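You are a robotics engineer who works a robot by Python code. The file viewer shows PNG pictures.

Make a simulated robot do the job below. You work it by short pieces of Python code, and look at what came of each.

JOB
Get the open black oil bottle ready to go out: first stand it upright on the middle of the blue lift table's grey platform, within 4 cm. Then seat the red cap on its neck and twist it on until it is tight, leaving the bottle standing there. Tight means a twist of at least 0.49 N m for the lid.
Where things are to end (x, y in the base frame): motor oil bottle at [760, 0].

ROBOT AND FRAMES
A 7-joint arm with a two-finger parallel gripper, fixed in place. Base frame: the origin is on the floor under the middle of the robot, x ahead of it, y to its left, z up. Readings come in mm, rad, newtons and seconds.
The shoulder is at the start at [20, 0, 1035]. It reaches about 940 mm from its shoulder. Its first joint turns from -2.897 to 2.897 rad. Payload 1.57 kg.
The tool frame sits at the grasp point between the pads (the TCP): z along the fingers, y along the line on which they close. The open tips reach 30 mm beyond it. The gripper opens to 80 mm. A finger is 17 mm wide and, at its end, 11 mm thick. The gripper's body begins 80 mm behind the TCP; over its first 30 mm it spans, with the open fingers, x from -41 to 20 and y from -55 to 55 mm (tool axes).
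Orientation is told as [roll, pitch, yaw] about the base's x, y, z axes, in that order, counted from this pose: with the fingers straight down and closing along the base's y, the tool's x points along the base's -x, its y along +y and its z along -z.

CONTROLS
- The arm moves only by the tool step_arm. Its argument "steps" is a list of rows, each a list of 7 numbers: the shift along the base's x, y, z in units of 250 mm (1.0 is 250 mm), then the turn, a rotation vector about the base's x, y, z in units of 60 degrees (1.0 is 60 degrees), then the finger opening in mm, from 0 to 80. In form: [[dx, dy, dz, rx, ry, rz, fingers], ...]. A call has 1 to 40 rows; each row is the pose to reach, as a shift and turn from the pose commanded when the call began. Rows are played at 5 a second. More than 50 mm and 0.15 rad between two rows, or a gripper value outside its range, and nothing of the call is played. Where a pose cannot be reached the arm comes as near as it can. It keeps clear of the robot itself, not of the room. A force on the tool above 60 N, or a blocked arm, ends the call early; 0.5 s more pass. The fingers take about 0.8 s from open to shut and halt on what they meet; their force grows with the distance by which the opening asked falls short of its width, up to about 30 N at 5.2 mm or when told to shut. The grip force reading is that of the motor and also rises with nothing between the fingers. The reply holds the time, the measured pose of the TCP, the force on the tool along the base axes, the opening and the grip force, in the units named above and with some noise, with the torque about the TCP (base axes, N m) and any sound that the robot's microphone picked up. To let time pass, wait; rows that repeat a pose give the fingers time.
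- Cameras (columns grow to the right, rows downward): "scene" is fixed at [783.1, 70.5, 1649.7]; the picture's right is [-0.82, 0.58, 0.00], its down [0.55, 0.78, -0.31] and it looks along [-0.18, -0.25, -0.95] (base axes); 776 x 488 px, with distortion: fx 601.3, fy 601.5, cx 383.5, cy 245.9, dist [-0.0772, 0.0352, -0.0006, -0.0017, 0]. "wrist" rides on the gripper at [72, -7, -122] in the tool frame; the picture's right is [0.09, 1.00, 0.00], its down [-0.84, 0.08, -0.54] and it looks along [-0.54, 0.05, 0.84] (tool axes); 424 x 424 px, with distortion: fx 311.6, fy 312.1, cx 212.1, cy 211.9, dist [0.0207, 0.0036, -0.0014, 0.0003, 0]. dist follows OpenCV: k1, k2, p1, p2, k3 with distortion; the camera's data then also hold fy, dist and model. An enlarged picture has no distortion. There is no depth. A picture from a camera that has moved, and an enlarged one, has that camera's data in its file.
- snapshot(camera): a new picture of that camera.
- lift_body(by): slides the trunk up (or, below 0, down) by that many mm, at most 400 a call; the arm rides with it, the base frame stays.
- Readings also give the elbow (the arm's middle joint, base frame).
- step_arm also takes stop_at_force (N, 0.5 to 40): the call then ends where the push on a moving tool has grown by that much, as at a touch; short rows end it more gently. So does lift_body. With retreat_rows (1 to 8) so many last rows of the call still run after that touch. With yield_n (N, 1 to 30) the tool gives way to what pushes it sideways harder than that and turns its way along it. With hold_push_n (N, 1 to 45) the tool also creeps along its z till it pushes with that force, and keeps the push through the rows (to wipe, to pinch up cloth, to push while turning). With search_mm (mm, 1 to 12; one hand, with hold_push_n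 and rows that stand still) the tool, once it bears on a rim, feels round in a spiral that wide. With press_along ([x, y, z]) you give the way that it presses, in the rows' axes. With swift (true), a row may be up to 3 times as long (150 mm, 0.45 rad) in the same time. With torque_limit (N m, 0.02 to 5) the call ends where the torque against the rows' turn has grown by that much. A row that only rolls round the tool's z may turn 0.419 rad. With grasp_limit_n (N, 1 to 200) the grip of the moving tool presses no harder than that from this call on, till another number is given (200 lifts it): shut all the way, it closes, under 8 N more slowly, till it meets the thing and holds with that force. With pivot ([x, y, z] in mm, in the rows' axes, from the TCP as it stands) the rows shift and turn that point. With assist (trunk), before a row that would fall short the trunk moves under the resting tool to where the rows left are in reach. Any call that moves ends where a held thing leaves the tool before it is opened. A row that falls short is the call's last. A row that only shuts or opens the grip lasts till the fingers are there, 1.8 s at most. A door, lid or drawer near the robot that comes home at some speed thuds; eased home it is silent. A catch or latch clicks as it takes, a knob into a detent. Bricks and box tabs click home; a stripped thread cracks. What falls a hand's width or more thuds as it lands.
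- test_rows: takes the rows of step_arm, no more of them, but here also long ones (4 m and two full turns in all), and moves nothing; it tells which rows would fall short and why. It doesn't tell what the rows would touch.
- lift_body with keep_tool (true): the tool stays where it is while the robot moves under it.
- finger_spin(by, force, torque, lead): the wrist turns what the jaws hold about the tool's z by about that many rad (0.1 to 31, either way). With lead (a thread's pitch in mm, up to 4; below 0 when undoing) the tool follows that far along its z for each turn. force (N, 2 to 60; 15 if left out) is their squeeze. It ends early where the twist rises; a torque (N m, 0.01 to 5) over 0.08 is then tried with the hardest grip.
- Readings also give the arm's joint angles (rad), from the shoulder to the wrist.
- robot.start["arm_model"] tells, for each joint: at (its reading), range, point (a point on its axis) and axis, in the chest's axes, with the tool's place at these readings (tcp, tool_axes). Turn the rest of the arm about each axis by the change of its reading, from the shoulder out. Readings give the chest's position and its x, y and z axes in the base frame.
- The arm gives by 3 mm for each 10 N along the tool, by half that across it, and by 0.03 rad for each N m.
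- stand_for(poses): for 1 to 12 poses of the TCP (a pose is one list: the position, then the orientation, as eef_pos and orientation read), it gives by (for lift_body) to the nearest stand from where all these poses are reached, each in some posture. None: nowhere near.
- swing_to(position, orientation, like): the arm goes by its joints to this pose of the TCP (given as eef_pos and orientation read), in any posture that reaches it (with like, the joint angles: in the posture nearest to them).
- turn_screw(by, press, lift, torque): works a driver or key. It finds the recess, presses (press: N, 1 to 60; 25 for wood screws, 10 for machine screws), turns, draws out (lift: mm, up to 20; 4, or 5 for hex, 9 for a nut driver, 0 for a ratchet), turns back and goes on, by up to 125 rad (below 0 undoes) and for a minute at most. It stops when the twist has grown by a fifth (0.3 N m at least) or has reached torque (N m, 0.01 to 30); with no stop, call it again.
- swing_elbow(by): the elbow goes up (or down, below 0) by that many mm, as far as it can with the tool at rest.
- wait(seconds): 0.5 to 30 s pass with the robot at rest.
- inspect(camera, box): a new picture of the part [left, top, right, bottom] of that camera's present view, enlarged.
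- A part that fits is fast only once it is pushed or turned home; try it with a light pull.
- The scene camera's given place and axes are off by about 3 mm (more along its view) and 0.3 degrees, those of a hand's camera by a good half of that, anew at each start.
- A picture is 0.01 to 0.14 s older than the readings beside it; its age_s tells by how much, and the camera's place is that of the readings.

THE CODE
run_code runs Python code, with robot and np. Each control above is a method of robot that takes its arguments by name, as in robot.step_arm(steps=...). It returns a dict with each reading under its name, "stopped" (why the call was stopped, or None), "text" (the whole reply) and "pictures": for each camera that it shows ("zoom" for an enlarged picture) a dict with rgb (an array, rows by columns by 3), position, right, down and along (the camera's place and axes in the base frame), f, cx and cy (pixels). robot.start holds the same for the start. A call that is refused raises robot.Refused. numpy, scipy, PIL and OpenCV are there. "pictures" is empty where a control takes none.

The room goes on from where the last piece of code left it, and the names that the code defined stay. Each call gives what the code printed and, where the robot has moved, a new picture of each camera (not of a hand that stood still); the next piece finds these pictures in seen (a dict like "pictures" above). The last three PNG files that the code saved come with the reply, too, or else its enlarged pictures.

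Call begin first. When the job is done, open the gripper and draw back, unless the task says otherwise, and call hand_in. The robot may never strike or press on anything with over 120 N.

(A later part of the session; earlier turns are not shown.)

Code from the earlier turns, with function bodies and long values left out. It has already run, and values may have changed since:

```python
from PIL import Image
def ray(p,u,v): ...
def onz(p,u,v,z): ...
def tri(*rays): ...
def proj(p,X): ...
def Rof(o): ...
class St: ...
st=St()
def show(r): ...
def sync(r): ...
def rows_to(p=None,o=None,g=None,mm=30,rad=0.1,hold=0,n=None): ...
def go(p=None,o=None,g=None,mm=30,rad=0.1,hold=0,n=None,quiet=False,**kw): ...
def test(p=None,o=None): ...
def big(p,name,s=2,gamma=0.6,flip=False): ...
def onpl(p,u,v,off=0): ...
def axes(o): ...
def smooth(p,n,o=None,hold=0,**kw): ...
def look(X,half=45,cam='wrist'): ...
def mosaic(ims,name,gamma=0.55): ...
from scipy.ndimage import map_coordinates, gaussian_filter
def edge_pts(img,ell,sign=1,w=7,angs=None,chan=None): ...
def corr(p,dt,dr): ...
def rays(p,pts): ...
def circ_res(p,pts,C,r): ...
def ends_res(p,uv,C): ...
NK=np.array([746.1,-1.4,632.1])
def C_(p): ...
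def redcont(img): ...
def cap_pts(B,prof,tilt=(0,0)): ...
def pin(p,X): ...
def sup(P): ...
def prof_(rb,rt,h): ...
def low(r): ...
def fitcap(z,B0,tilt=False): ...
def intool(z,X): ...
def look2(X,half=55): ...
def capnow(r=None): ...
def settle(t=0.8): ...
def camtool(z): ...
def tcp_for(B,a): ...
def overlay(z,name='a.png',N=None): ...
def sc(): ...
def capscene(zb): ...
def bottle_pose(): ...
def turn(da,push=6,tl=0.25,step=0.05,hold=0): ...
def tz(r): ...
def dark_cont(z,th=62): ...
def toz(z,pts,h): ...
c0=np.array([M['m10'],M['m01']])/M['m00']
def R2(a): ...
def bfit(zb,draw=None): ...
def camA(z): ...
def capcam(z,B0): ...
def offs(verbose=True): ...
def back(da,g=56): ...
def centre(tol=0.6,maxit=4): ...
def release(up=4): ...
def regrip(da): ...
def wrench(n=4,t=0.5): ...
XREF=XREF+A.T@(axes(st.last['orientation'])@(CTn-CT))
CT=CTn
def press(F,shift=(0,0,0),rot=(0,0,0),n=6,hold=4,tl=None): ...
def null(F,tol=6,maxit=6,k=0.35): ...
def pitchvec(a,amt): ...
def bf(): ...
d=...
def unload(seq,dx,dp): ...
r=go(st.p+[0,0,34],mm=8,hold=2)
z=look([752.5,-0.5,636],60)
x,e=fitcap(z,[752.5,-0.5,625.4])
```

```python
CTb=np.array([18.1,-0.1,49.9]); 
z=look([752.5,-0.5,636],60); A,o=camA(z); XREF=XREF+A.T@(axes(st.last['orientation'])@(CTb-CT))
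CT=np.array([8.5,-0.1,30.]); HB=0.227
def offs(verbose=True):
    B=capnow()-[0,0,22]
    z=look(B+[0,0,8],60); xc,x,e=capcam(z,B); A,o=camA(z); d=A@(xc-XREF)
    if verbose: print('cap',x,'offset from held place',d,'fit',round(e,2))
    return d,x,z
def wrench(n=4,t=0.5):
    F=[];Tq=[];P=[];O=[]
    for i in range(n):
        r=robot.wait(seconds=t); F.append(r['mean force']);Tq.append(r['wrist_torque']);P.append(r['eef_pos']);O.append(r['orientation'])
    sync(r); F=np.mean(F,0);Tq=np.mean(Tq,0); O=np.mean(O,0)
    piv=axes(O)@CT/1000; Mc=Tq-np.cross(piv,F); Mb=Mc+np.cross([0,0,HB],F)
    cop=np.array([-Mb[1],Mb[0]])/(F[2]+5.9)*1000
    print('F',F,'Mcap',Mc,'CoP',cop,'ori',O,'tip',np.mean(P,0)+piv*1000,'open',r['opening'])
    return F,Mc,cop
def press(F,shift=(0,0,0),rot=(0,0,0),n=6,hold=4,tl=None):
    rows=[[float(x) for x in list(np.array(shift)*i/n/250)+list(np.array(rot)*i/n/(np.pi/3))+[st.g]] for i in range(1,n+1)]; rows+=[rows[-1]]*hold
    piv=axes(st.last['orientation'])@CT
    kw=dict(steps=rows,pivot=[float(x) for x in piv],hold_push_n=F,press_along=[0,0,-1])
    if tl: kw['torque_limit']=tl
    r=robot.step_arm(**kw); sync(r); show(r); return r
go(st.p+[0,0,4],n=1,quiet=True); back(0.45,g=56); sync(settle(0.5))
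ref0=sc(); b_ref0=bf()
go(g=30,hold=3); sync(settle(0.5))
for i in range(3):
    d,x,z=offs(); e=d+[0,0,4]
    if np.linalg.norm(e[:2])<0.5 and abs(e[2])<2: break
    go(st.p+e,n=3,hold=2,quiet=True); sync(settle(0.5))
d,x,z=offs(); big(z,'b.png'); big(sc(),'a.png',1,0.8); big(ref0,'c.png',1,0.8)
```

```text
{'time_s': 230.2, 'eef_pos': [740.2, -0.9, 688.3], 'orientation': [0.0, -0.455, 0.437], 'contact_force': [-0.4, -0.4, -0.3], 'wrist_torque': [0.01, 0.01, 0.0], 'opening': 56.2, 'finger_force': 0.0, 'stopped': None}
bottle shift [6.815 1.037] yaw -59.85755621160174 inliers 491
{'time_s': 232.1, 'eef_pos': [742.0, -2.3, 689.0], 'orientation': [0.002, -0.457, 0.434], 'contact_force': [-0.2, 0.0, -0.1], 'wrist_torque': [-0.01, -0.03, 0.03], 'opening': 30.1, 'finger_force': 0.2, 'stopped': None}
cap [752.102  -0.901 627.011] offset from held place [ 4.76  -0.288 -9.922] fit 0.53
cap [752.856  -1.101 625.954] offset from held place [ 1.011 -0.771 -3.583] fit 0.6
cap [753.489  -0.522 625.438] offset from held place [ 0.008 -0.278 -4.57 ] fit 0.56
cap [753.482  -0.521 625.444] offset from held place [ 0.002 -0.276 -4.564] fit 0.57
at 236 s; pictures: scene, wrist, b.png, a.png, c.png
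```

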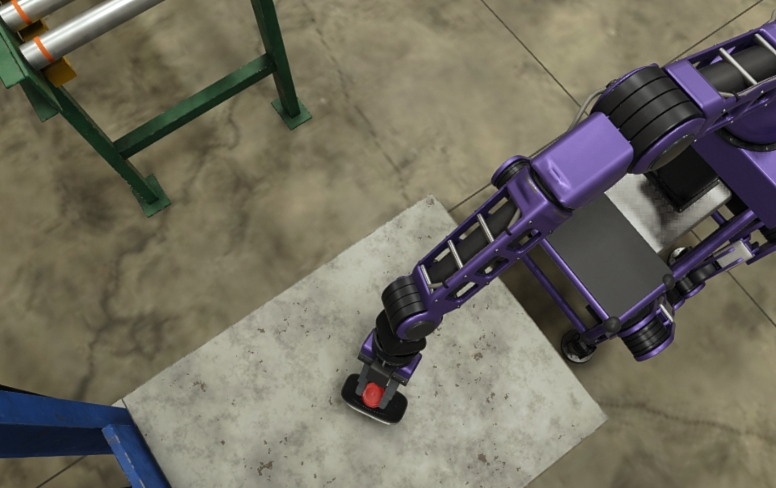

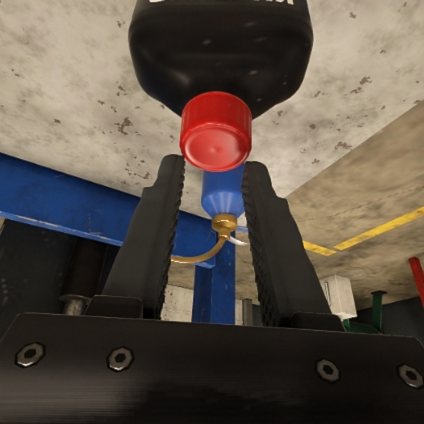

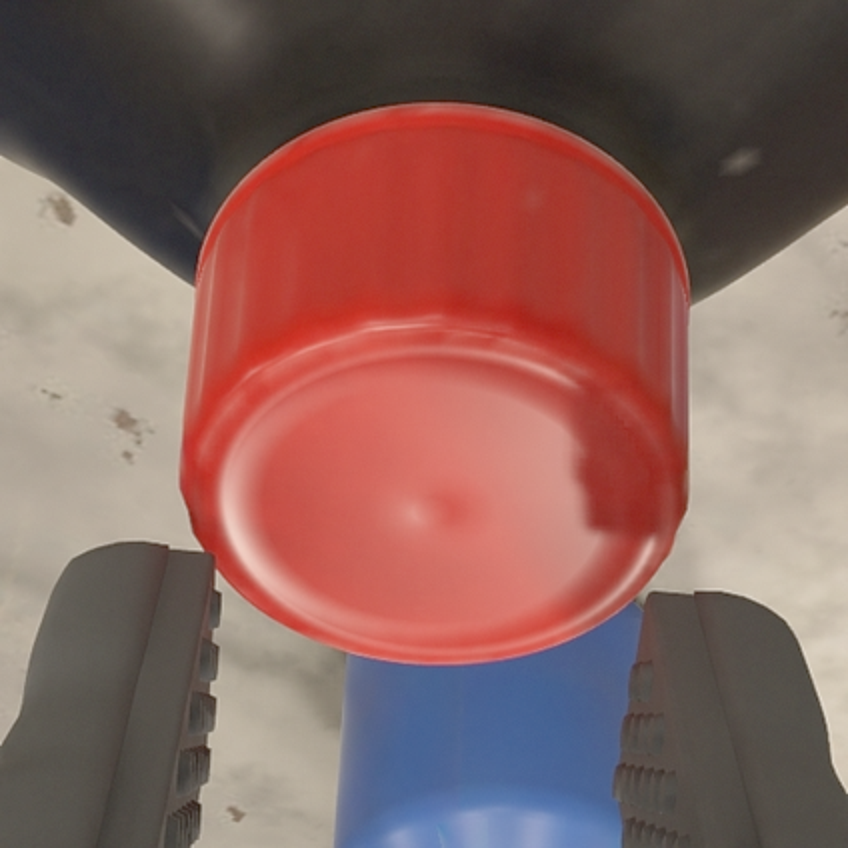

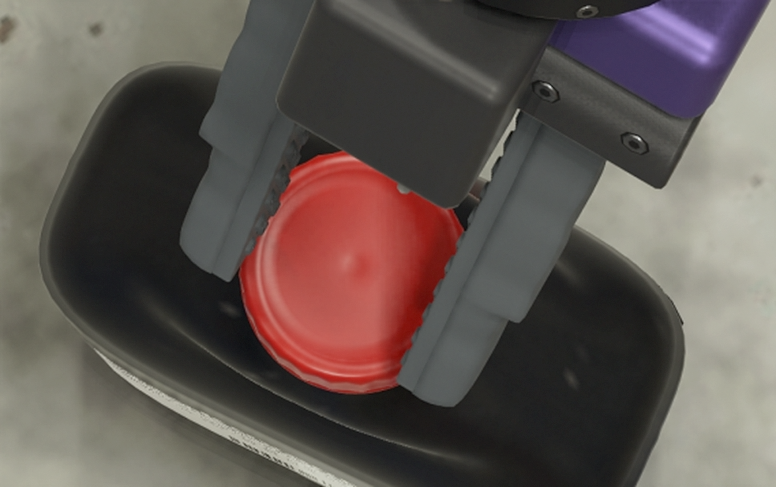

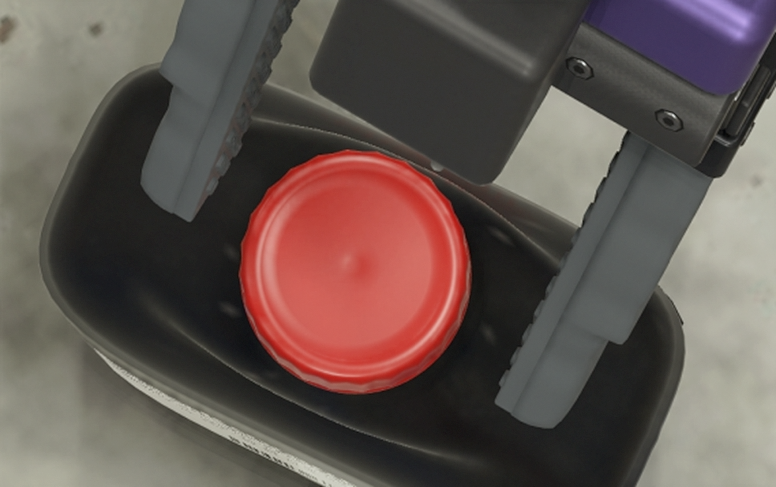

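```python
r=go(st.p+[0,0,-10],mm=0.7,stop_at_force=3); sync(settle(0.5)); d,_,_=offs()
a=st.last['orientation'][2]
press(10,shift=[-1.3,0,0],rot=pitchvec(a,0.006)); null(10,tol=12,maxit=3,k=0.3); d,_,_=offs()
if d[2]<2:
    press(22,shift=[-1.8,0,0],rot=pitchvec(a,0.008)); null(22,tol=10,maxit=3,k=0.25); d,_,z=offs()
big(z,'b.png'); bf()
```

```text
{'time_s': 238.9, 'eef_pos': [747.0, -1.5, 677.7], 'orientation': [0.002, -0.457, 0.434], 'contact_force': [-0.4, 0.2, 1.6], 'wrist_torque': [-0.01, 0.02, 0.0], 'opening': 30.1, 'finger_force': 0.0, 'stopped': "stopped in row 13: the force on the tool changed by as much as was asked; the commanded pose now lies on the row's line, as far along as the tool got"}
cap [752.577   0.364 626.557] offset from held place [-0.081  0.326  1.273] fit 1.01
{'time_s': 241.5, 'eef_pos': [747.2, -1.6, 677.4], 'orientation': [0.004, -0.453, 0.432], 'contact_force': [-0.9, 0.2, 10.3], 'wrist_torque': [0.05, 0.0, 0.02], 'opening': 30.1, 'finger_force': 0.1, 'stopped': None}
F [-0.86  0.59  9.52] Mcap [-0.04  -0.019  0.005] CoP [ 13.895 -11.29 ] ori [ 0.004 -0.453  0.432] tip [752.175   0.716 646.706] open 30.1
 shift [-0.314  0.255]
{'time_s': 244.1, 'eef_pos': [747.1, -1.6, 677.4], 'orientation': [0.006, -0.453, 0.432], 'contact_force': [-1.1, 1.5, 8.7], 'wrist_torque': [0.0, -0.02, 0.04], 'opening': 30.1, 'finger_force': 0.0, 'stopped': None}
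F [-0.78   0.675  9.385] Mcap [-0.002 -0.027  0.005] CoP [ 13.367 -10.185] ori [ 0.004 -0.453  0.432] tip [752.175   0.716 646.706] open 30.1
 shift [-0.299  0.228]
{'time_s': 246.7, 'eef_pos': [746.9, -1.6, 677.4], 'orientation': [0.001, -0.454, 0.434], 'contact_force': [0.5, -1.1, 11.4], 'wrist_torque': [0.01, -0.07, 0.03], 'opening': 30.1, 'finger_force': 0.0, 'stopped': None}
F [ 0.99  -0.22  10.475] Mcap [-0.017  0.008  0.023] CoP [-14.221   2.018] ori [ 0.001 -0.454  0.434] tip [751.936   0.657 646.711] open 30.1
 shift [ 0.341 -0.048]
{'time_s': 249.3, 'eef_pos': [747.2, -1.6, 677.4], 'orientation': [0.001, -0.454, 0.433], 'contact_force': [-1.5, 0.6, 10.7], 'wrist_torque': [0.08, 0.0, -0.02], 'opening': 30.1, 'finger_force': 0.0, 'stopped': None}
F [-1.07   0.815 11.06 ] Mcap [-0.005 -0.007  0.018] CoP [ 14.741 -11.198] ori [ 0.001 -0.454  0.433] tip [752.238   0.652 646.711] open 30.1
cap [752.71    0.402 626.514] offset from held place [-0.02   0.372  1.542] fit 1.09
{'time_s': 252.6, 'eef_pos': [748.4, -1.8, 676.1], 'orientation': [0.001, -0.454, 0.433], 'contact_force': [-1.0, 0.4, 22.3], 'wrist_torque': [0.11, -0.1, 0.05], 'opening': 30.1, 'finger_force': 0.0, 'stopped': None}
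F [-1.255  0.74  22.895] Mcap [0.03  0.013 0.013] CoP [ 9.448 -4.808] ori [ 0.002 -0.456  0.433] tip [753.381   0.505 645.422] open 30.1
 shift [-0.332  0.169]
{'time_s': 255.4, 'eef_pos': [748.3, -1.8, 676.1], 'orientation': [0.002, -0.456, 0.433], 'contact_force': [-1.0, 0.5, 22.0], 'wrist_torque': [0.11, -0.05, 0.0], 'opening': 30.1, 'finger_force': 0.1, 'stopped': None}
F [-1.255  0.585 22.735] Mcap [ 0.04   0.032 -0.001] CoP [ 8.831 -3.253] ori [ 0.002 -0.456  0.433] tip [753.381   0.505 645.422] open 30.1
cap [752.873   0.312 626.432] offset from held place [-0.025  0.433  1.684] fit 1.19
bottle shift [6.924 0.847] yaw -60.23182749887465 inliers 533
at 256 s; pictures: scene, wrist, b.png, a.png
```

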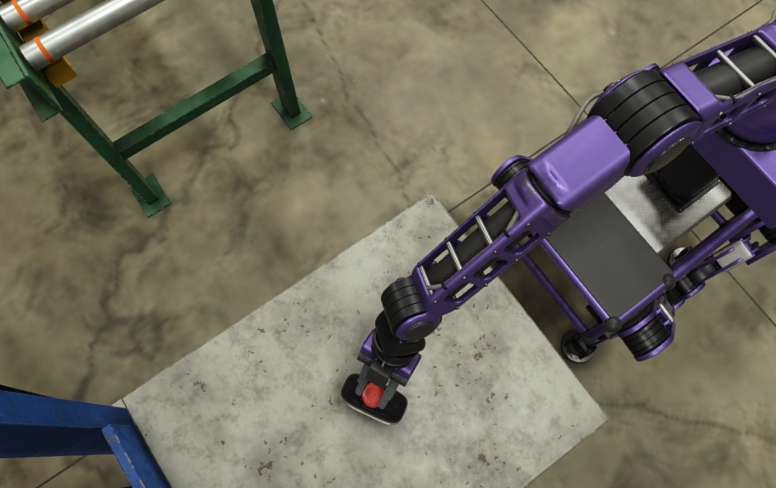

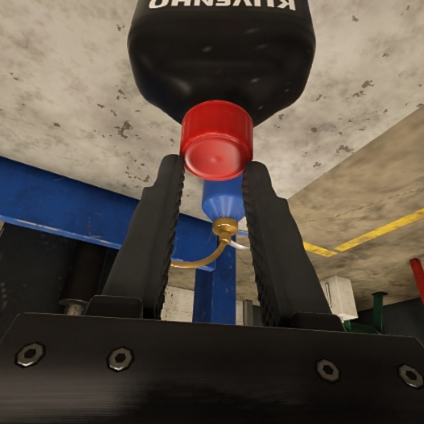

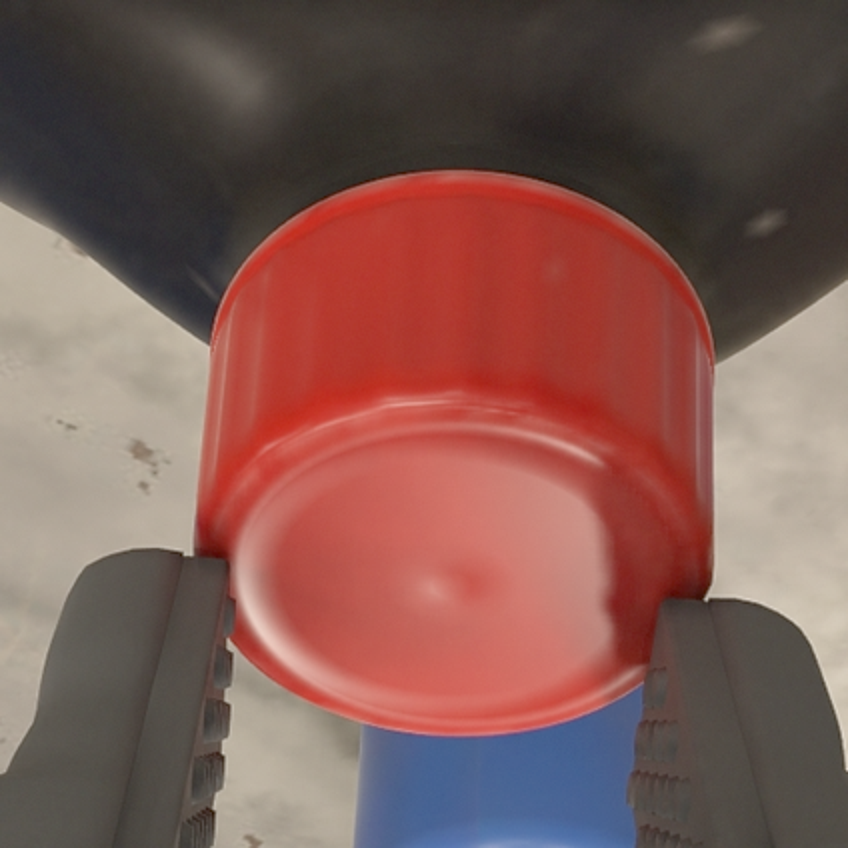

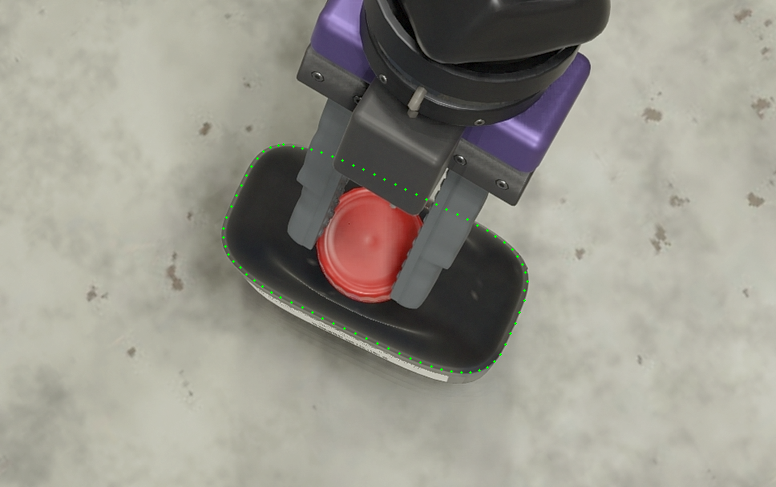

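```python
press(34,shift=[-2.0,0,0],rot=pitchvec(a,0.008)); null(34,tol=10,maxit=2,k=0.2); d,_,_=offs()
assert d[2]<3
press(45,shift=[-1.7,0,0],rot=pitchvec(a,0.008)); null(45,tol=8,maxit=2,k=0.2); d,_,_=offs()
bf()
for i in range(4):
    if d[2]>3.2: break
    r=press(45,rot=[0,0,-0.06],n=4,hold=1); f,M,cop=wrench(3); b=bf(); d,_,z=offs()
    if M[2]>0.62 or r['stopped'] or np.linalg.norm(d[:2])>2: break
big(z,'b.png')
```

```text
{'time_s': 258.6, 'eef_pos': [748.2, -1.7, 676.1], 'orientation': [-0.003, -0.457, 0.434], 'contact_force': [-0.7, 0.2, 33.1], 'wrist_torque': [0.17, -0.12, 0.03], 'opening': 30.1, 'finger_force': 0.0, 'stopped': None}
F [-0.61  0.12 33.78] Mcap [0.132 0.046 0.028] CoP [2.332 2.652] ori [-0.003 -0.457  0.434] tip [753.37    0.487 645.428] open 30.1
cap [753.659  -0.528 626.821] offset from held place [-0.127  0.488  1.752] fit 1.19
{'time_s': 261.8, 'eef_pos': [748.4, -1.7, 676.0], 'orientation': [-0.004, -0.459, 0.435], 'contact_force': [-2.8, 0.9, 47.2], 'wrist_torque': [0.32, -0.07, -0.1], 'opening': 30.1, 'finger_force': 0.1, 'stopped': None}
F [-2.535  0.915 45.435] Mcap [ 0.133  0.053 -0.065] CoP [10.174 -1.454] ori [-0.004 -0.458  0.436] tip [753.592   0.476 645.331] open 30.1
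 shift [-0.51   0.073]
{'time_s': 264.4, 'eef_pos': [748.2, -1.8, 676.0], 'orientation': [-0.004, -0.459, 0.437], 'contact_force': [-0.2, -0.4, 45.3], 'wrist_torque': [0.29, -0.16, 0.05], 'opening': 30.1, 'finger_force': 0.0, 'stopped': None}
F [-0.37 -0.03 45.  ] Mcap [0.162 0.074 0.039] CoP [0.195 3.314] ori [-0.004 -0.459  0.437] tip [753.431   0.401 645.34 ] open 30.1
cap [752.927  -0.274 625.618] offset from held place [-0.186  0.434  1.816] fit 1.19
bottle shift [7.012 0.795] yaw -60.16283070626712 inliers 543
{'time_s': 266.8, 'eef_pos': [747.5, -1.3, 676.8], 'orientation': [-0.008, -0.463, 0.392], 'contact_force': [-0.2, -2.6, 44.5], 'wrist_torque': [0.32, -0.17, 0.53], 'opening': 30.1, 'finger_force': 0.0, 'stopped': None}
F [-0.417 -1.383 44.917] Mcap [0.254 0.107 0.477] CoP [-0.251 11.179] ori [-0.007 -0.461  0.39 ] tip [752.919   0.593 646.152] open 30.1
bottle shift [6.969 0.861] yaw -60.48482972009692 inliers 538
cap [753.953  -1.207 625.925] offset from held place [0.088 0.652 1.824] fit 1.23
{'time_s': 269.4, 'eef_pos': [747.4, -1.0, 676.8], 'orientation': [-0.003, -0.461, 0.337], 'contact_force': [-1.6, -0.5, 44.3], 'wrist_torque': [0.2, -0.14, 0.51], 'opening': 30.1, 'finger_force': 0.1, 'stopped': None}
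F [-2.133 -0.39  45.2  ] Mcap [0.163 0.032 0.429] CoP [8.845 4.932] ori [-0.004 -0.461  0.333] tip [753.013   0.729 646.149] open 30.1
bottle shift [7.176 1.195] yaw -61.690785291553894 inliers 509
cap [753.34   -1.457 625.195] offset from held place [0.471 0.723 1.787] fit 1.3
{'time_s': 272.1, 'eef_pos': [746.8, -0.7, 676.7], 'orientation': [-0.001, -0.456, 0.278], 'contact_force': [-3.9, 0.1, 45.6], 'wrist_torque': [0.24, -0.09, 0.56], 'opening': 30.1, 'finger_force': 0.1, 'stopped': None}
F [-2.297  0.19  44.767] Mcap [0.178 0.073 0.446] CoP [8.851 2.67 ] ori [-0.001 -0.457  0.274] tip [752.235   0.795 646.028] open 30.1
bottle shift [7.527 1.843] yaw -64.21465509182289 inliers 518
cap [754.116  -0.113 625.224] offset from held place [0.655 0.754 1.824] fit 1.38
{'time_s': 275.1, 'eef_pos': [746.2, 0.1, 676.1], 'orientation': [0.001, -0.463, 0.215], 'contact_force': [-1.8, -0.1, 44.4], 'wrist_torque': [0.09, -0.24, 0.66], 'opening': 30.1, 'finger_force': 0.0, 'stopped': None}
F [-1.717  0.793 44.78 ] Mcap [ 0.046 -0.008  0.504] CoP [ 7.854 -2.64 ] ori [-0.001 -0.465  0.212] tip [751.952   1.303 645.474] open 30.1
bottle shift [7.51  2.276] yaw -65.92718888074155 inliers 500
cap [753.741   0.108 625.697] offset from held place [0.731 0.725 1.811] fit 1.44
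at 277 s; pictures: scene, wrist, a.png, b.png
```

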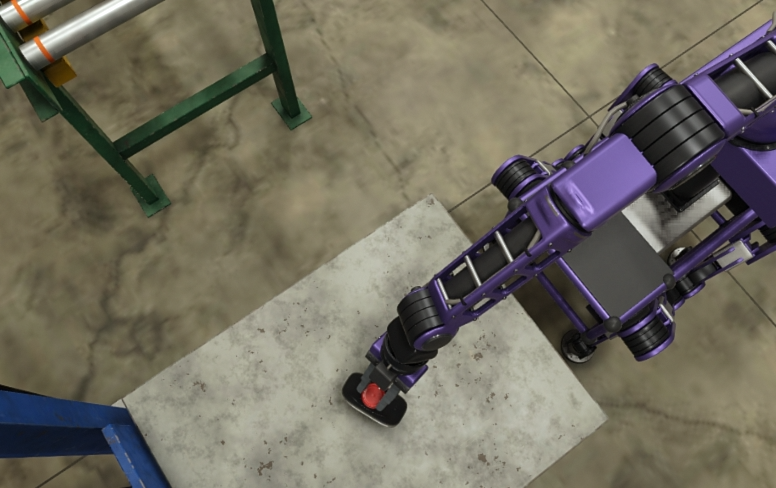

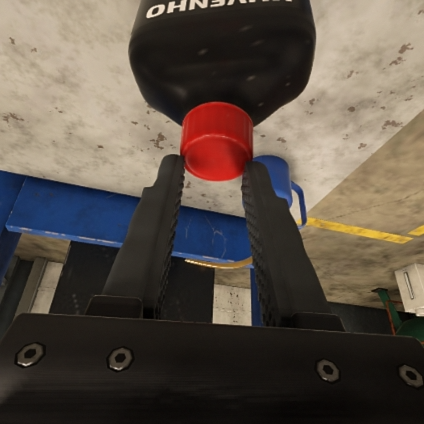

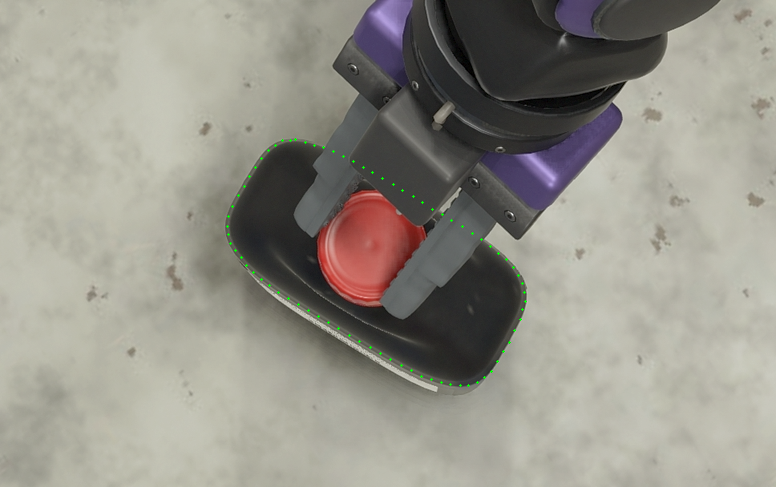

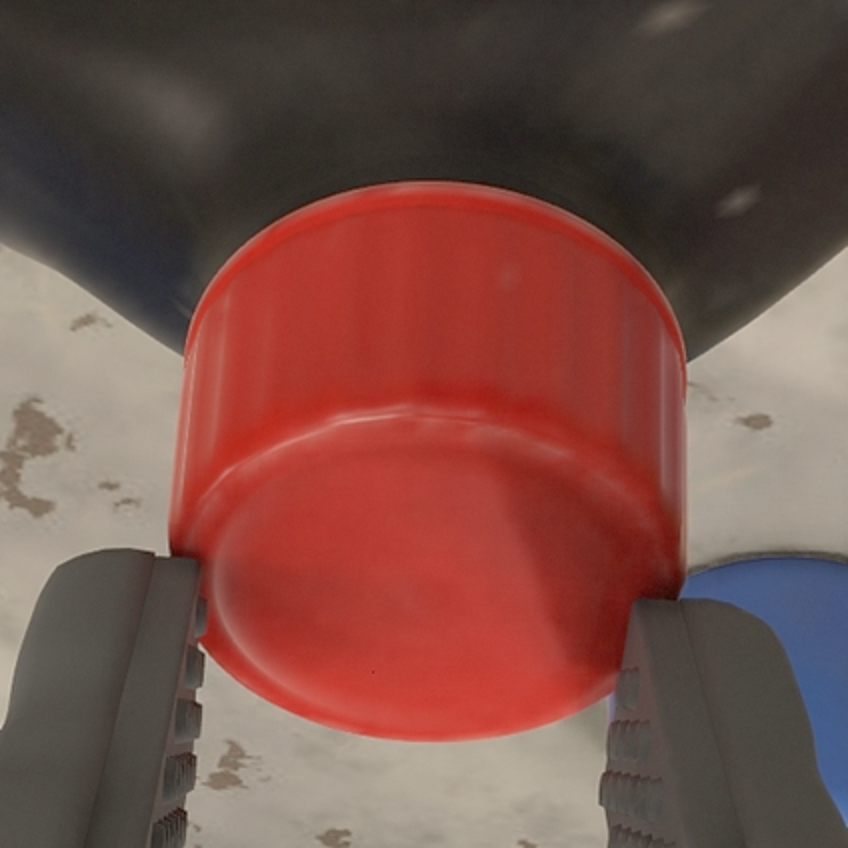

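```python
def mark_angle(z,x,guess=None,save=None):
    c=C_(z); head=np.arctan2(c['along'][1],c['along'][0])
    ph=head+np.pi+np.radians(np.arange(-50,50,0.25)); hs=np.arange(2,20,0.1)
    PH,HS=np.meshgrid(ph,hs); X=np.c_[x[0]+19.4*np.cos(PH.ravel()),x[1]+19.4*np.sin(PH.ravel()),x[2]+HS.ravel()]
    uv=pin(c,X); g=z['rgb'][...,1].astype(float)+z['rgb'][...,2]
    U=map_coordinates(g,[uv[:,1],uv[:,0]],order=1).reshape(PH.shape)
    B=gaussian_filter(U,(5,5)); B=B-(np.roll(B,22,0)+np.roll(B,-22,0))/2
    B[:35]=0;B[-50:]=0
    i,j=np.unravel_index(np.argmax(B),B.shape)
    w=np.clip(B[i,max(j-14,0):j+15]-0.5*B[i,j],0,None); p=(w*ph[max(j-14,0):j+15]).sum()/w.sum()
    if save: Image.fromarray(np.clip((U-U.mean())*6+128,0,255).astype(np.uint8)).resize((800,360)).save(save)
    return np.degrees(p),hs[i],B[i,j]
def state():
    b=bf(); d,x,z=offs(False); m=mark_angle(z,x,save='c.png'); print('  mark',np.round(m,2),'cap-bottle',round(m[0]-b,2),'off',d); return d,z
state()
for i in range(4):
    eq=-cop/1000*51/HB; sh=np.clip(0.2*eq,-0.8,0.8)
    r=press(45,shift=[sh[0],sh[1],0],rot=[0,0,-0.06],n=4,hold=0); print('  end twist',round(tz(r),3)); f,M,cop=wrench(2); d,z=state()
    if M[2]>0.65 or r['stopped'] or np.linalg.norm(d[:2])>2.2 or d[2]>3.2: break
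```

```text
bottle shift [7.519 2.252] yaw -65.93506423270549 inliers 499
  mark [181.28   8.4   10.29] cap-bottle 247.21 off [0.704 0.717 1.83 ]
{'time_s': 277.7, 'eef_pos': [747.2, 0.5, 676.1], 'orientation': [-0.001, -0.457, 0.157], 'contact_force': [-2.1, 0.8, 43.9], 'wrist_torque': [0.08, -0.18, 0.66], 'opening': 30.1, 'finger_force': 0.0, 'stopped': None}
  end twist 0.654
F [-1.89  0.16 44.22] Mcap [ 0.031 -0.005  0.558] CoP [ 8.65  -0.112] ori [ 0.001 -0.459  0.152] tip [752.818   1.278 645.339] open 30.1
bottle shift [7.946 2.495] yaw -67.43393041863912 inliers 490
  mark [179.2    8.3    9.29] cap-bottle 246.63 off [0.915 0.759 1.829]
{'time_s': 279.8, 'eef_pos': [747.1, 1.0, 676.1], 'orientation': [0.001, -0.46, 0.105], 'contact_force': [-0.9, 0.1, 44.3], 'wrist_torque': [0.05, -0.21, 0.62], 'opening': 30.1, 'finger_force': 0.1, 'stopped': None}
  end twist 0.619
F [-0.935  0.16  44.165] Mcap [ 0.07  -0.022  0.559] CoP [4.673 0.673] ori [ 0.    -0.457  0.099] tip [752.792   1.405 645.378] open 30.1
bottle shift [7.934 2.663] yaw -68.18814742465915 inliers 454
  mark [178.56   8.3    8.79] cap-bottle 246.75 off [0.964 0.811 1.851]
{'time_s': 281.9, 'eef_pos': [746.7, 1.0, 676.6], 'orientation': [0.005, -0.463, 0.039], 'contact_force': [-0.5, 1.1, 44.1], 'wrist_torque': [-0.09, -0.23, 0.62], 'opening': 30.1, 'finger_force': 0.1, 'stopped': None}
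  end twist 0.613
F [-1.25   0.465 44.455] Mcap [ 0.004 -0.008  0.552] CoP [ 5.791 -2.012] ori [ 0.002 -0.462  0.035] tip [752.646   1.346 645.953] open 30.1
bottle shift [7.927 2.784] yaw -69.02018145855772 inliers 480
  mark [177.2    8.3    9.54] cap-bottle 246.22 off [0.983 0.801 1.74 ]
{'time_s': 284.1, 'eef_pos': [746.7, 1.1, 676.4], 'orientation': [0.001, -0.468, -0.024], 'contact_force': [-0.9, -1.6, 45.9], 'wrist_torque': [-0.04, -0.24, 0.56], 'opening': 30.1, 'finger_force': 0.0, 'stopped': None}
  end twist 0.57
F [-0.805 -0.78  45.48 ] Mcap [-0.004 -0.008  0.53 ] CoP [3.709 3.36 ] ori [ 0.004 -0.469 -0.026] tip [752.576   0.853 645.797] open 30.1
bottle shift [7.786 2.803] yaw -69.4985547733918 inliers 467
  mark [176.87   8.3    9.99] cap-bottle 246.37 off [0.496 0.851 1.755]
at 285 s; pictures: scene, wrist, a.png, c.png
```

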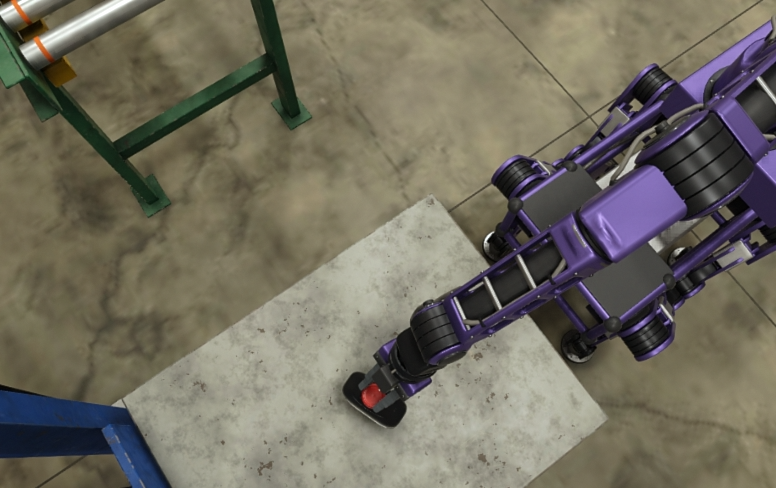

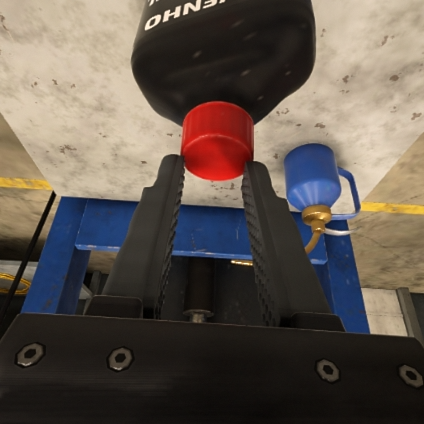

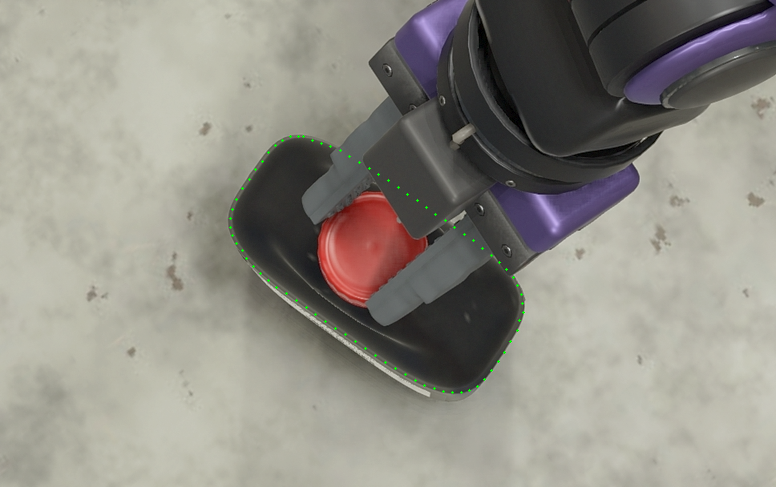

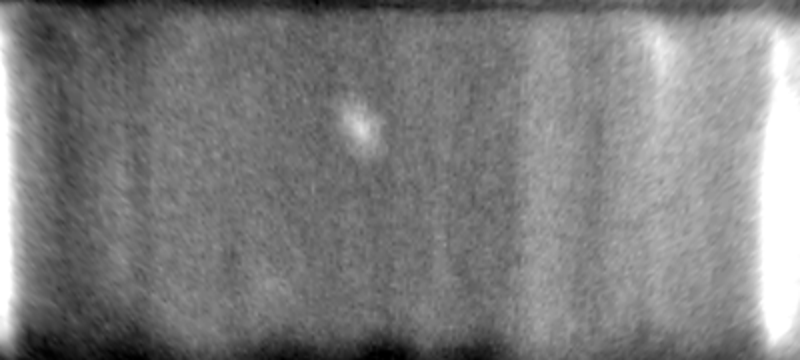

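```python
def plain(shift=(0,0,0),rot=(0,0,0),n=4,hold=0,**k):
    rows=[[float(x) for x in list(np.array(shift)*i/n/250)+list(np.array(rot)*i/n/(np.pi/3))+[st.g]] for i in range(1,n+1)]; rows+=[rows[-1]]*hold
    r=robot.step_arm(steps=rows,pivot=[float(x) for x in axes(st.last['orientation'])@CT],**k); sync(r); show(r); return r
plain(shift=[-0.9,0,-2.0],hold=1); f,M,cop=wrench(2)
for i in range(4):
    eq=-cop/1000*56/HB; sh=np.clip(0.2*eq,-0.8,0.8); dz=float(np.clip((f[2]-51)*0.25,-1,1))
    r=plain(shift=[sh[0],sh[1],dz],rot=[0,0,-0.06]); print('  end twist',round(tz(r),3)); f,M,cop=wrench(2); d,z=state()
    if M[2]>0.66 or r['stopped'] or np.linalg.norm(d[:2])>2.2 or d[2]>3.2 or f[2]>55: break
print(r['text'])
```

```text
{'time_s': 286.2, 'eef_pos': [746.2, 1.0, 676.3], 'orientation': [0.002, -0.472, -0.027], 'contact_force': [2.5, 0.3, 46.7], 'wrist_torque': [-0.02, -0.33, 0.45], 'opening': 30.1, 'finger_force': 0.1, 'stopped': None}
F [ 1.115 -0.335 46.73 ] Mcap [-0.045 -0.002  0.397] CoP [-4.763  0.591] ori [ 0.002 -0.472 -0.028] tip [752.266   0.79  645.715] open 30.1
{'time_s': 288.3, 'eef_pos': [746.6, 1.2, 676.4], 'orientation': [0.01, -0.47, -0.085], 'contact_force': [-0.4, -0.4, 48.0], 'wrist_torque': [-0.18, -0.28, 0.61], 'opening': 30.1, 'finger_force': 0.1, 'stopped': None}
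  end twist 0.613
F [-0.6   -0.125 48.525] Mcap [-0.134  0.029  0.546] CoP [ 1.962 -1.948] ori [ 0.006 -0.468 -0.089] tip [752.631   0.851 645.691] open 30.1
bottle shift [7.609 2.79 ] yaw -69.9585320016378 inliers 459
  mark [174.7    8.3    9.22] cap-bottle 244.66 off [0.263 0.804 1.762]
{'time_s': 290.2, 'eef_pos': [746.9, 2.9, 675.6], 'orientation': [0.0, -0.471, -0.135], 'contact_force': [0.4, -3.3, 50.4], 'wrist_torque': [-0.05, -0.34, 0.65], 'opening': 30.1, 'finger_force': 0.1, 'stopped': None}
  end twist 0.669
F [ 0.425 -1.61  50.47 ] Mcap [-0.042  0.014  0.639] CoP [-1.951  5.737] ori [ 0.003 -0.473 -0.138] tip [752.904   1.884 645.024] open 30.1
bottle shift [7.507 2.819] yaw -70.31087151329005 inliers 466
  mark [173.82   8.3   10.14] cap-bottle 244.13 off [-0.142  0.937  1.723]
{'time_s': 292.2, 'eef_pos': [746.9, 2.9, 675.6], 'orientation': [0.008, -0.478, -0.198], 'contact_force': [1.0, 0.3, 50.2], 'wrist_torque': [-0.18, -0.33, 0.68], 'opening': 30.1, 'finger_force': 0.1, 'stopped': None}
  end twist 0.677
F [ 0.435 -0.425 50.71 ] Mcap [-0.165  0.069  0.607] CoP [-2.964 -1.218] ori [ 0.007 -0.474 -0.201] tip [753.229   1.784 645.028] open 30.1
bottle shift [7.356 2.788] yaw -70.80542458592706 inliers 450
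  mark [173.36   8.4   10.86] cap-bottle 244.16 off [-0.608  1.055  1.747]
{'time_s': 294.3, 'eef_pos': [747.4, 3.2, 675.6], 'orientation': [0.007, -0.476, -0.262], 'contact_force': [1.2, -1.5, 50.3], 'wrist_torque': [-0.33, -0.3, 0.67], 'opening': 30.2, 'finger_force': 0.2, 'stopped': None}
  end twist 0.677
F [ 0.77  -2.18  50.645] Mcap [-0.193  0.038  0.572] CoP [-3.761  5.344] ori [ 0.007 -0.476 -0.264] tip [753.41    1.655 645.04 ] open 30.2
bottle shift [7.052 2.797] yaw -71.6809954829711 inliers 447
  mark [172.25   8.3   10.33] cap-bottle 243.93 off [-1.241  1.245  1.755]
time_s: 294.3
eef_pos: [747.4, 3.2, 675.6]
orientation: [0.007, -0.476, -0.262]
contact_force: [1.2, -1.5, 50.3]
wrist_torque: [-0.33, -0.3, 0.67]
opening: 30.2
finger_force: 0.2
joint angles: [-0.257, 1.248, -0.408, 1.112, 0.485, 0.405, 0.056]
elbow: [361.0, 74.3, 1073.7]
joints allow a turn about the tool's z of: [3.142, -4.014]
trunk travel left (down, up): [-5.0, 110.0]
chest position: [-2.1, 0.5, 989.6]
chest axes: [[1.0, 0.0, 0.0042], [0.0, 1.0, 0.0], [-0.0042, 0.0, 1.0]]
at 295 s; pictures: scene, wrist, a.png, c.png
```

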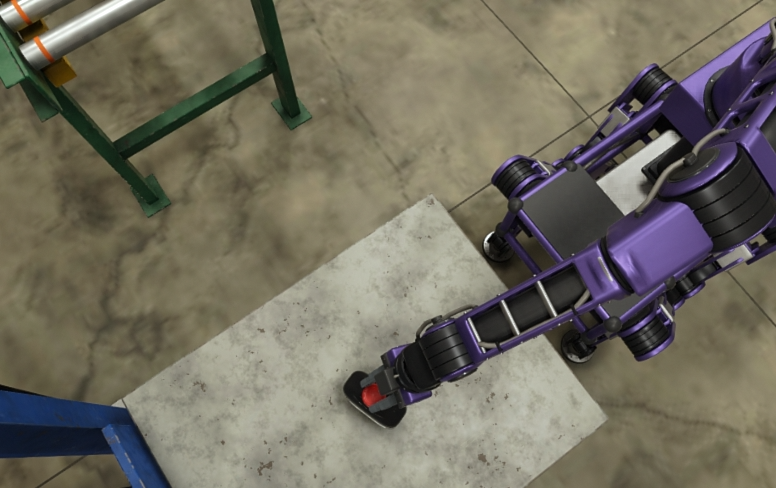

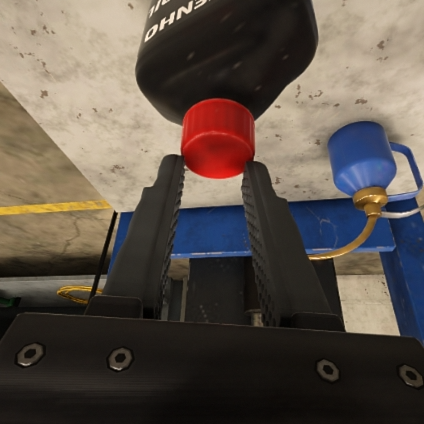

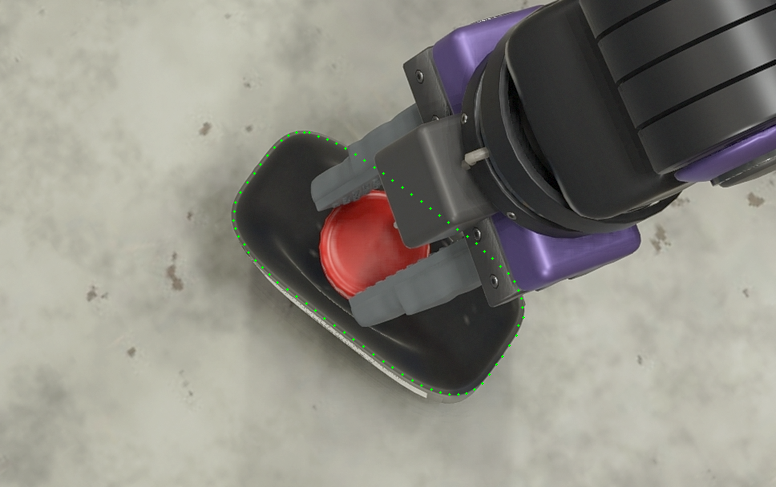

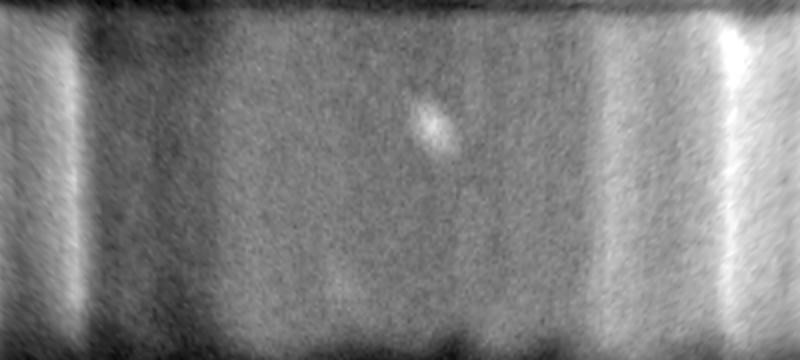

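```python
a=st.last['orientation'][2]
for F in [38,26,14,3]:
    r=press(F,shift=[2.0,0,0],rot=pitchvec(a,-0.008),n=6,hold=2)
    if 'sound' in r['text']: print(r['text'])
wrench(1)
r=go(st.p+[0,0,15],mm=3,hold=2); sync(r)
r=go(st.p+[0,0,15],g=60,mm=5,hold=2); sync(settle(0.5))
b=bf()
B=np.array([753.5,1,625.4]); z=look(B+[0,0,10],55); x,e=fitcap(z,B); print(x,e); m=mark_angle(z,x); print(m,m[0]-b); print(fitcap(z,B,True))
```

```text
{'time_s': 297.0, 'eef_pos': [746.5, 2.0, 677.8], 'orientation': [0.008, -0.463, -0.271], 'contact_force': [1.8, -0.9, 38.3], 'wrist_torque': [-0.23, -0.2, 0.36], 'opening': 30.2, 'finger_force': 0.3, 'stopped': None}
{'time_s': 298.9, 'eef_pos': [746.6, 2.1, 678.0], 'orientation': [0.007, -0.462, -0.275], 'contact_force': [1.2, -2.0, 26.0], 'wrist_torque': [-0.25, -0.16, 0.19], 'opening': 30.2, 'finger_force': 0.3, 'stopped': None}
{'time_s': 300.8, 'eef_pos': [746.3, 2.0, 678.2], 'orientation': [0.004, -0.457, -0.28], 'contact_force': [1.7, -0.8, 13.5], 'wrist_torque': [-0.07, -0.13, 0.06], 'opening': 30.2, 'finger_force': 0.7, 'stopped': None}
{'time_s': 302.6, 'eef_pos': [746.5, 3.0, 677.8], 'orientation': [0.006, -0.46, -0.289], 'contact_force': [0.3, -0.1, 2.8], 'wrist_torque': [-0.06, -0.05, 0.02], 'opening': 30.2, 'finger_force': 0.0, 'stopped': None}
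F [ 1.29 -0.87  3.44] Mcap [-0.068  0.019  0.013] CoP [-33.345  13.869] ori [ 0.006 -0.462 -0.289] tip [752.047   1.434 647.156] open 30.2
{'time_s': 304.6, 'eef_pos': [745.6, 1.6, 689.0], 'orientation': [0.006, -0.455, -0.288], 'contact_force': [-0.2, 0.2, -0.5], 'wrist_torque': [-0.02, -0.01, 0.0], 'opening': 30.1, 'finger_force': 0.0, 'stopped': None}
{'time_s': 305.7, 'eef_pos': [746.1, 1.3, 703.1], 'orientation': [0.006, -0.455, -0.288], 'contact_force': [-0.7, 0.6, 0.0], 'wrist_torque': [-0.01, -0.06, 0.0], 'opening': 60.2, 'finger_force': 0.0, 'stopped': None}
bottle shift [6.671 2.49 ] yaw -72.9130462115212 inliers 386
[751.678  -0.465 626.759] 0.609605148381726
(np.float64(171.5371282911535), np.float64(8.300000000000006), np.float64(10.384605202079868)) 244.4501745026747
(array([751.945,  -0.596, 626.641,  -0.013,  -0.02 ]), np.float64(0.5225910600763938))
at 306 s; pictures: scene, wrist, a.png
```

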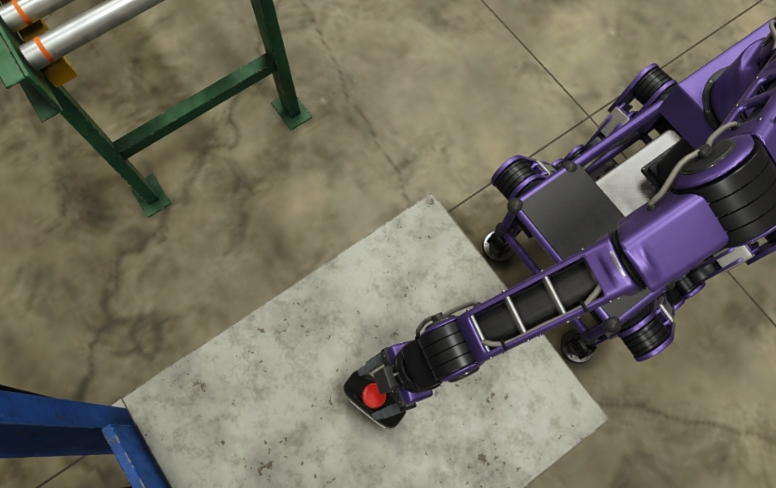

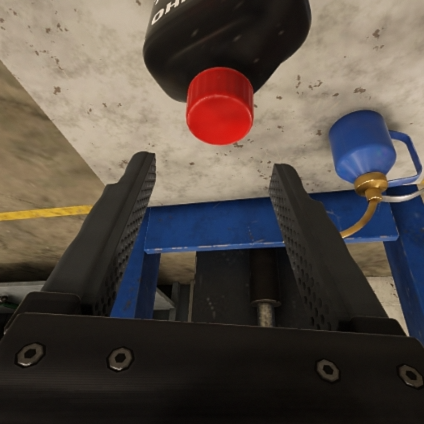

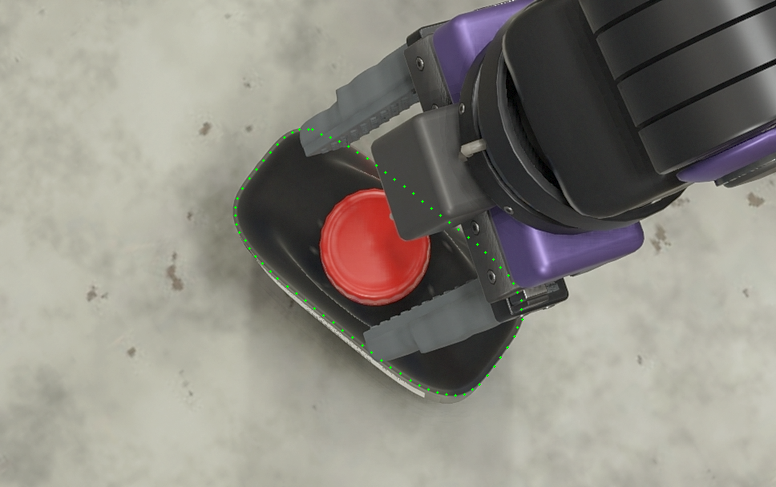

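```python
go([660,0,720],[0,-0.6,-0.1],g=80)
r=go([650,-25,630],[0,-0.9,0.25],mm=20,hold=2); sync(settle(0.5))
z=look(B+[0,0,5],50); x,e=fitcap(z,B); print(x,e,fitcap(z,B,True)); big(z,'b.png',gamma=0.6)
b=bfit(bottle_pose(),'a.png'); print('bottle xy', NK[:2]+b[:2]-c0, 'scene frame',b[:2])
```

```text
{'time_s': 307.3, 'eef_pos': [659.4, 2.2, 722.2], 'orientation': [-0.006, -0.599, -0.096], 'contact_force': [0.2, -0.7, 0.8], 'wrist_torque': [0.01, 0.03, 0.03], 'opening': 80.0, 'finger_force': 0.0, 'stopped': None}
{'time_s': 308.7, 'eef_pos': [649.3, -24.1, 631.3], 'orientation': [-0.003, -0.9, 0.254], 'contact_force': [0.4, 0.1, 0.0], 'wrist_torque': [0.01, 0.04, 0.02], 'opening': 80.0, 'finger_force': 0.0, 'stopped': None}
[681.615 -13.821 625.669] 26.159403146341436 (array([695.803, -12.238, 624.617,  -0.361,   0.043]), np.float64(19.553268210098636))
bottle shift [6.728 2.432] yaw -73.0577956395219 inliers 566
bottle xy [752.828   1.032] scene frame [755.804   5.401]
at 309 s; pictures: scene, wrist, b.png, a.png
```

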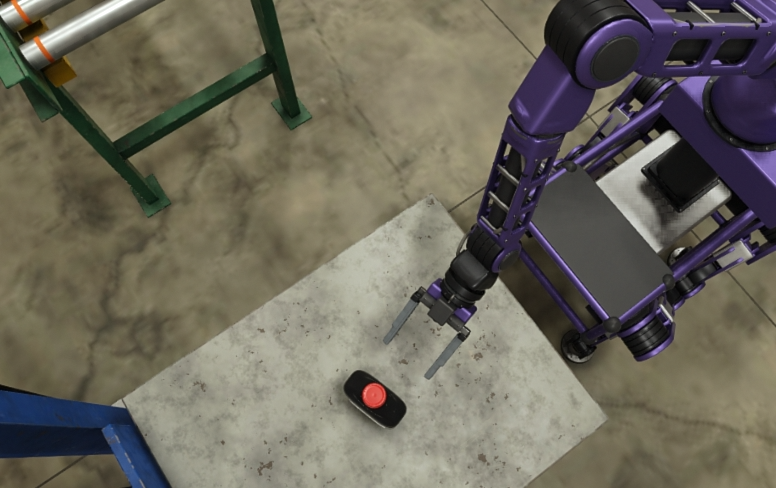

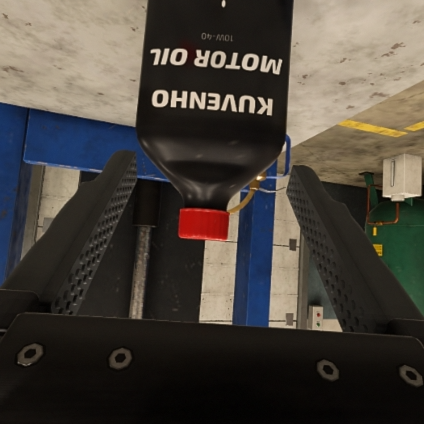

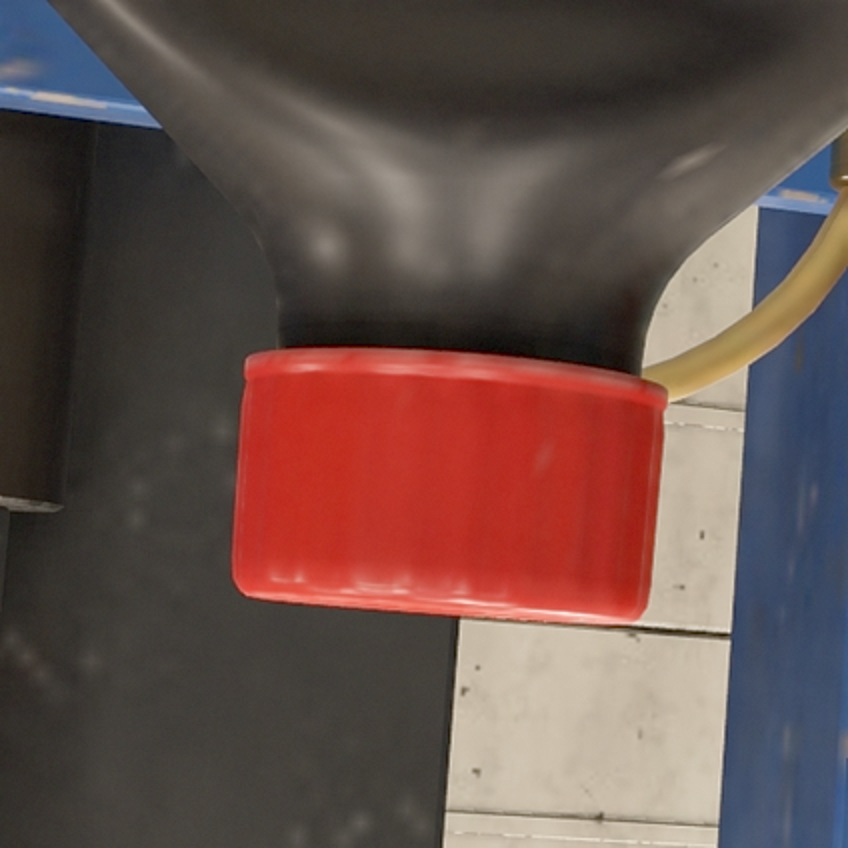

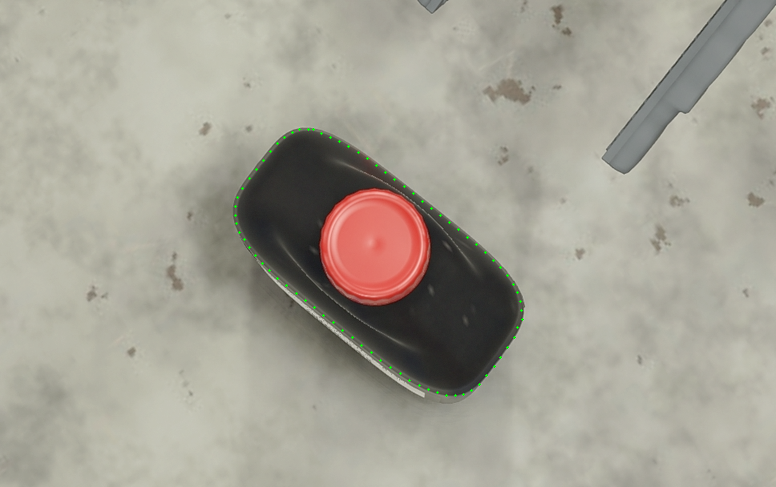

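```python
c=C_(z)
for uv in [(245,357),(668,388),(240,597),(642,623)]:
    o,w=ray(c,uv[0]/2,uv[1]/2); h=np.array([c['along'][0],c['along'][1],0]); print(o+w*((np.array([752.8,1,630])-o)@h)/(w@h))
go([580,-40,720],[0,-0.5,0.1]); r=go([480,-120,800],[0,0,0],hold=2); r=settle(1.0); print(r['text'])
bfit(bottle_pose(),'a.png')
```

```text
[758.804 -18.48  625.15 ]
[747.046  19.667 625.088]
[758.38  -17.103 647.621]
[747.314  18.798 647.243]
{'time_s': 310.7, 'eef_pos': [580.7, -40.4, 720.2], 'orientation': [-0.001, -0.498, 0.102], 'contact_force': [-0.7, 0.5, 0.1], 'wrist_torque': [0.02, 0.0, -0.01], 'opening': 80.0, 'finger_force': 0.1, 'stopped': None}
{'time_s': 312.5, 'eef_pos': [481.0, -120.2, 799.8], 'orientation': [0.002, 0.001, 0.002], 'contact_force': [-0.2, 0.0, 0.1], 'wrist_torque': [0.02, -0.01, 0.0], 'opening': 80.0, 'finger_force': 0.0, 'stopped': None}
time_s: 313.5
eef_pos: [481.1, -120.1, 799.7]
orientation: [0.002, 0.001, 0.002]
contact_force: [0.2, 0.3, -0.1]
mean force: [0.05, 0.02, 0.25]
wrist_torque: [0.0, -0.02, 0.03]
opening: 80.0
finger_force: 0.1
joint angles: [0.271, 0.576, 0.019, 1.876, -0.014, 0.689, -0.246]
elbow: [237.0, -61.7, 1275.0]
trunk travel left (down, up): [-5.0, 110.0]
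chest position: [-0.5, 0.3, 989.4]
chest axes: [[1.0, 0.0, 0.0], [0.0, 1.0, 0.0], [0.0, 0.0, 1.0]]
bottle shift [6.739 2.421] yaw -73.07034916464191 inliers 566
at 314 s; pictures: scene, wrist, a.png
```

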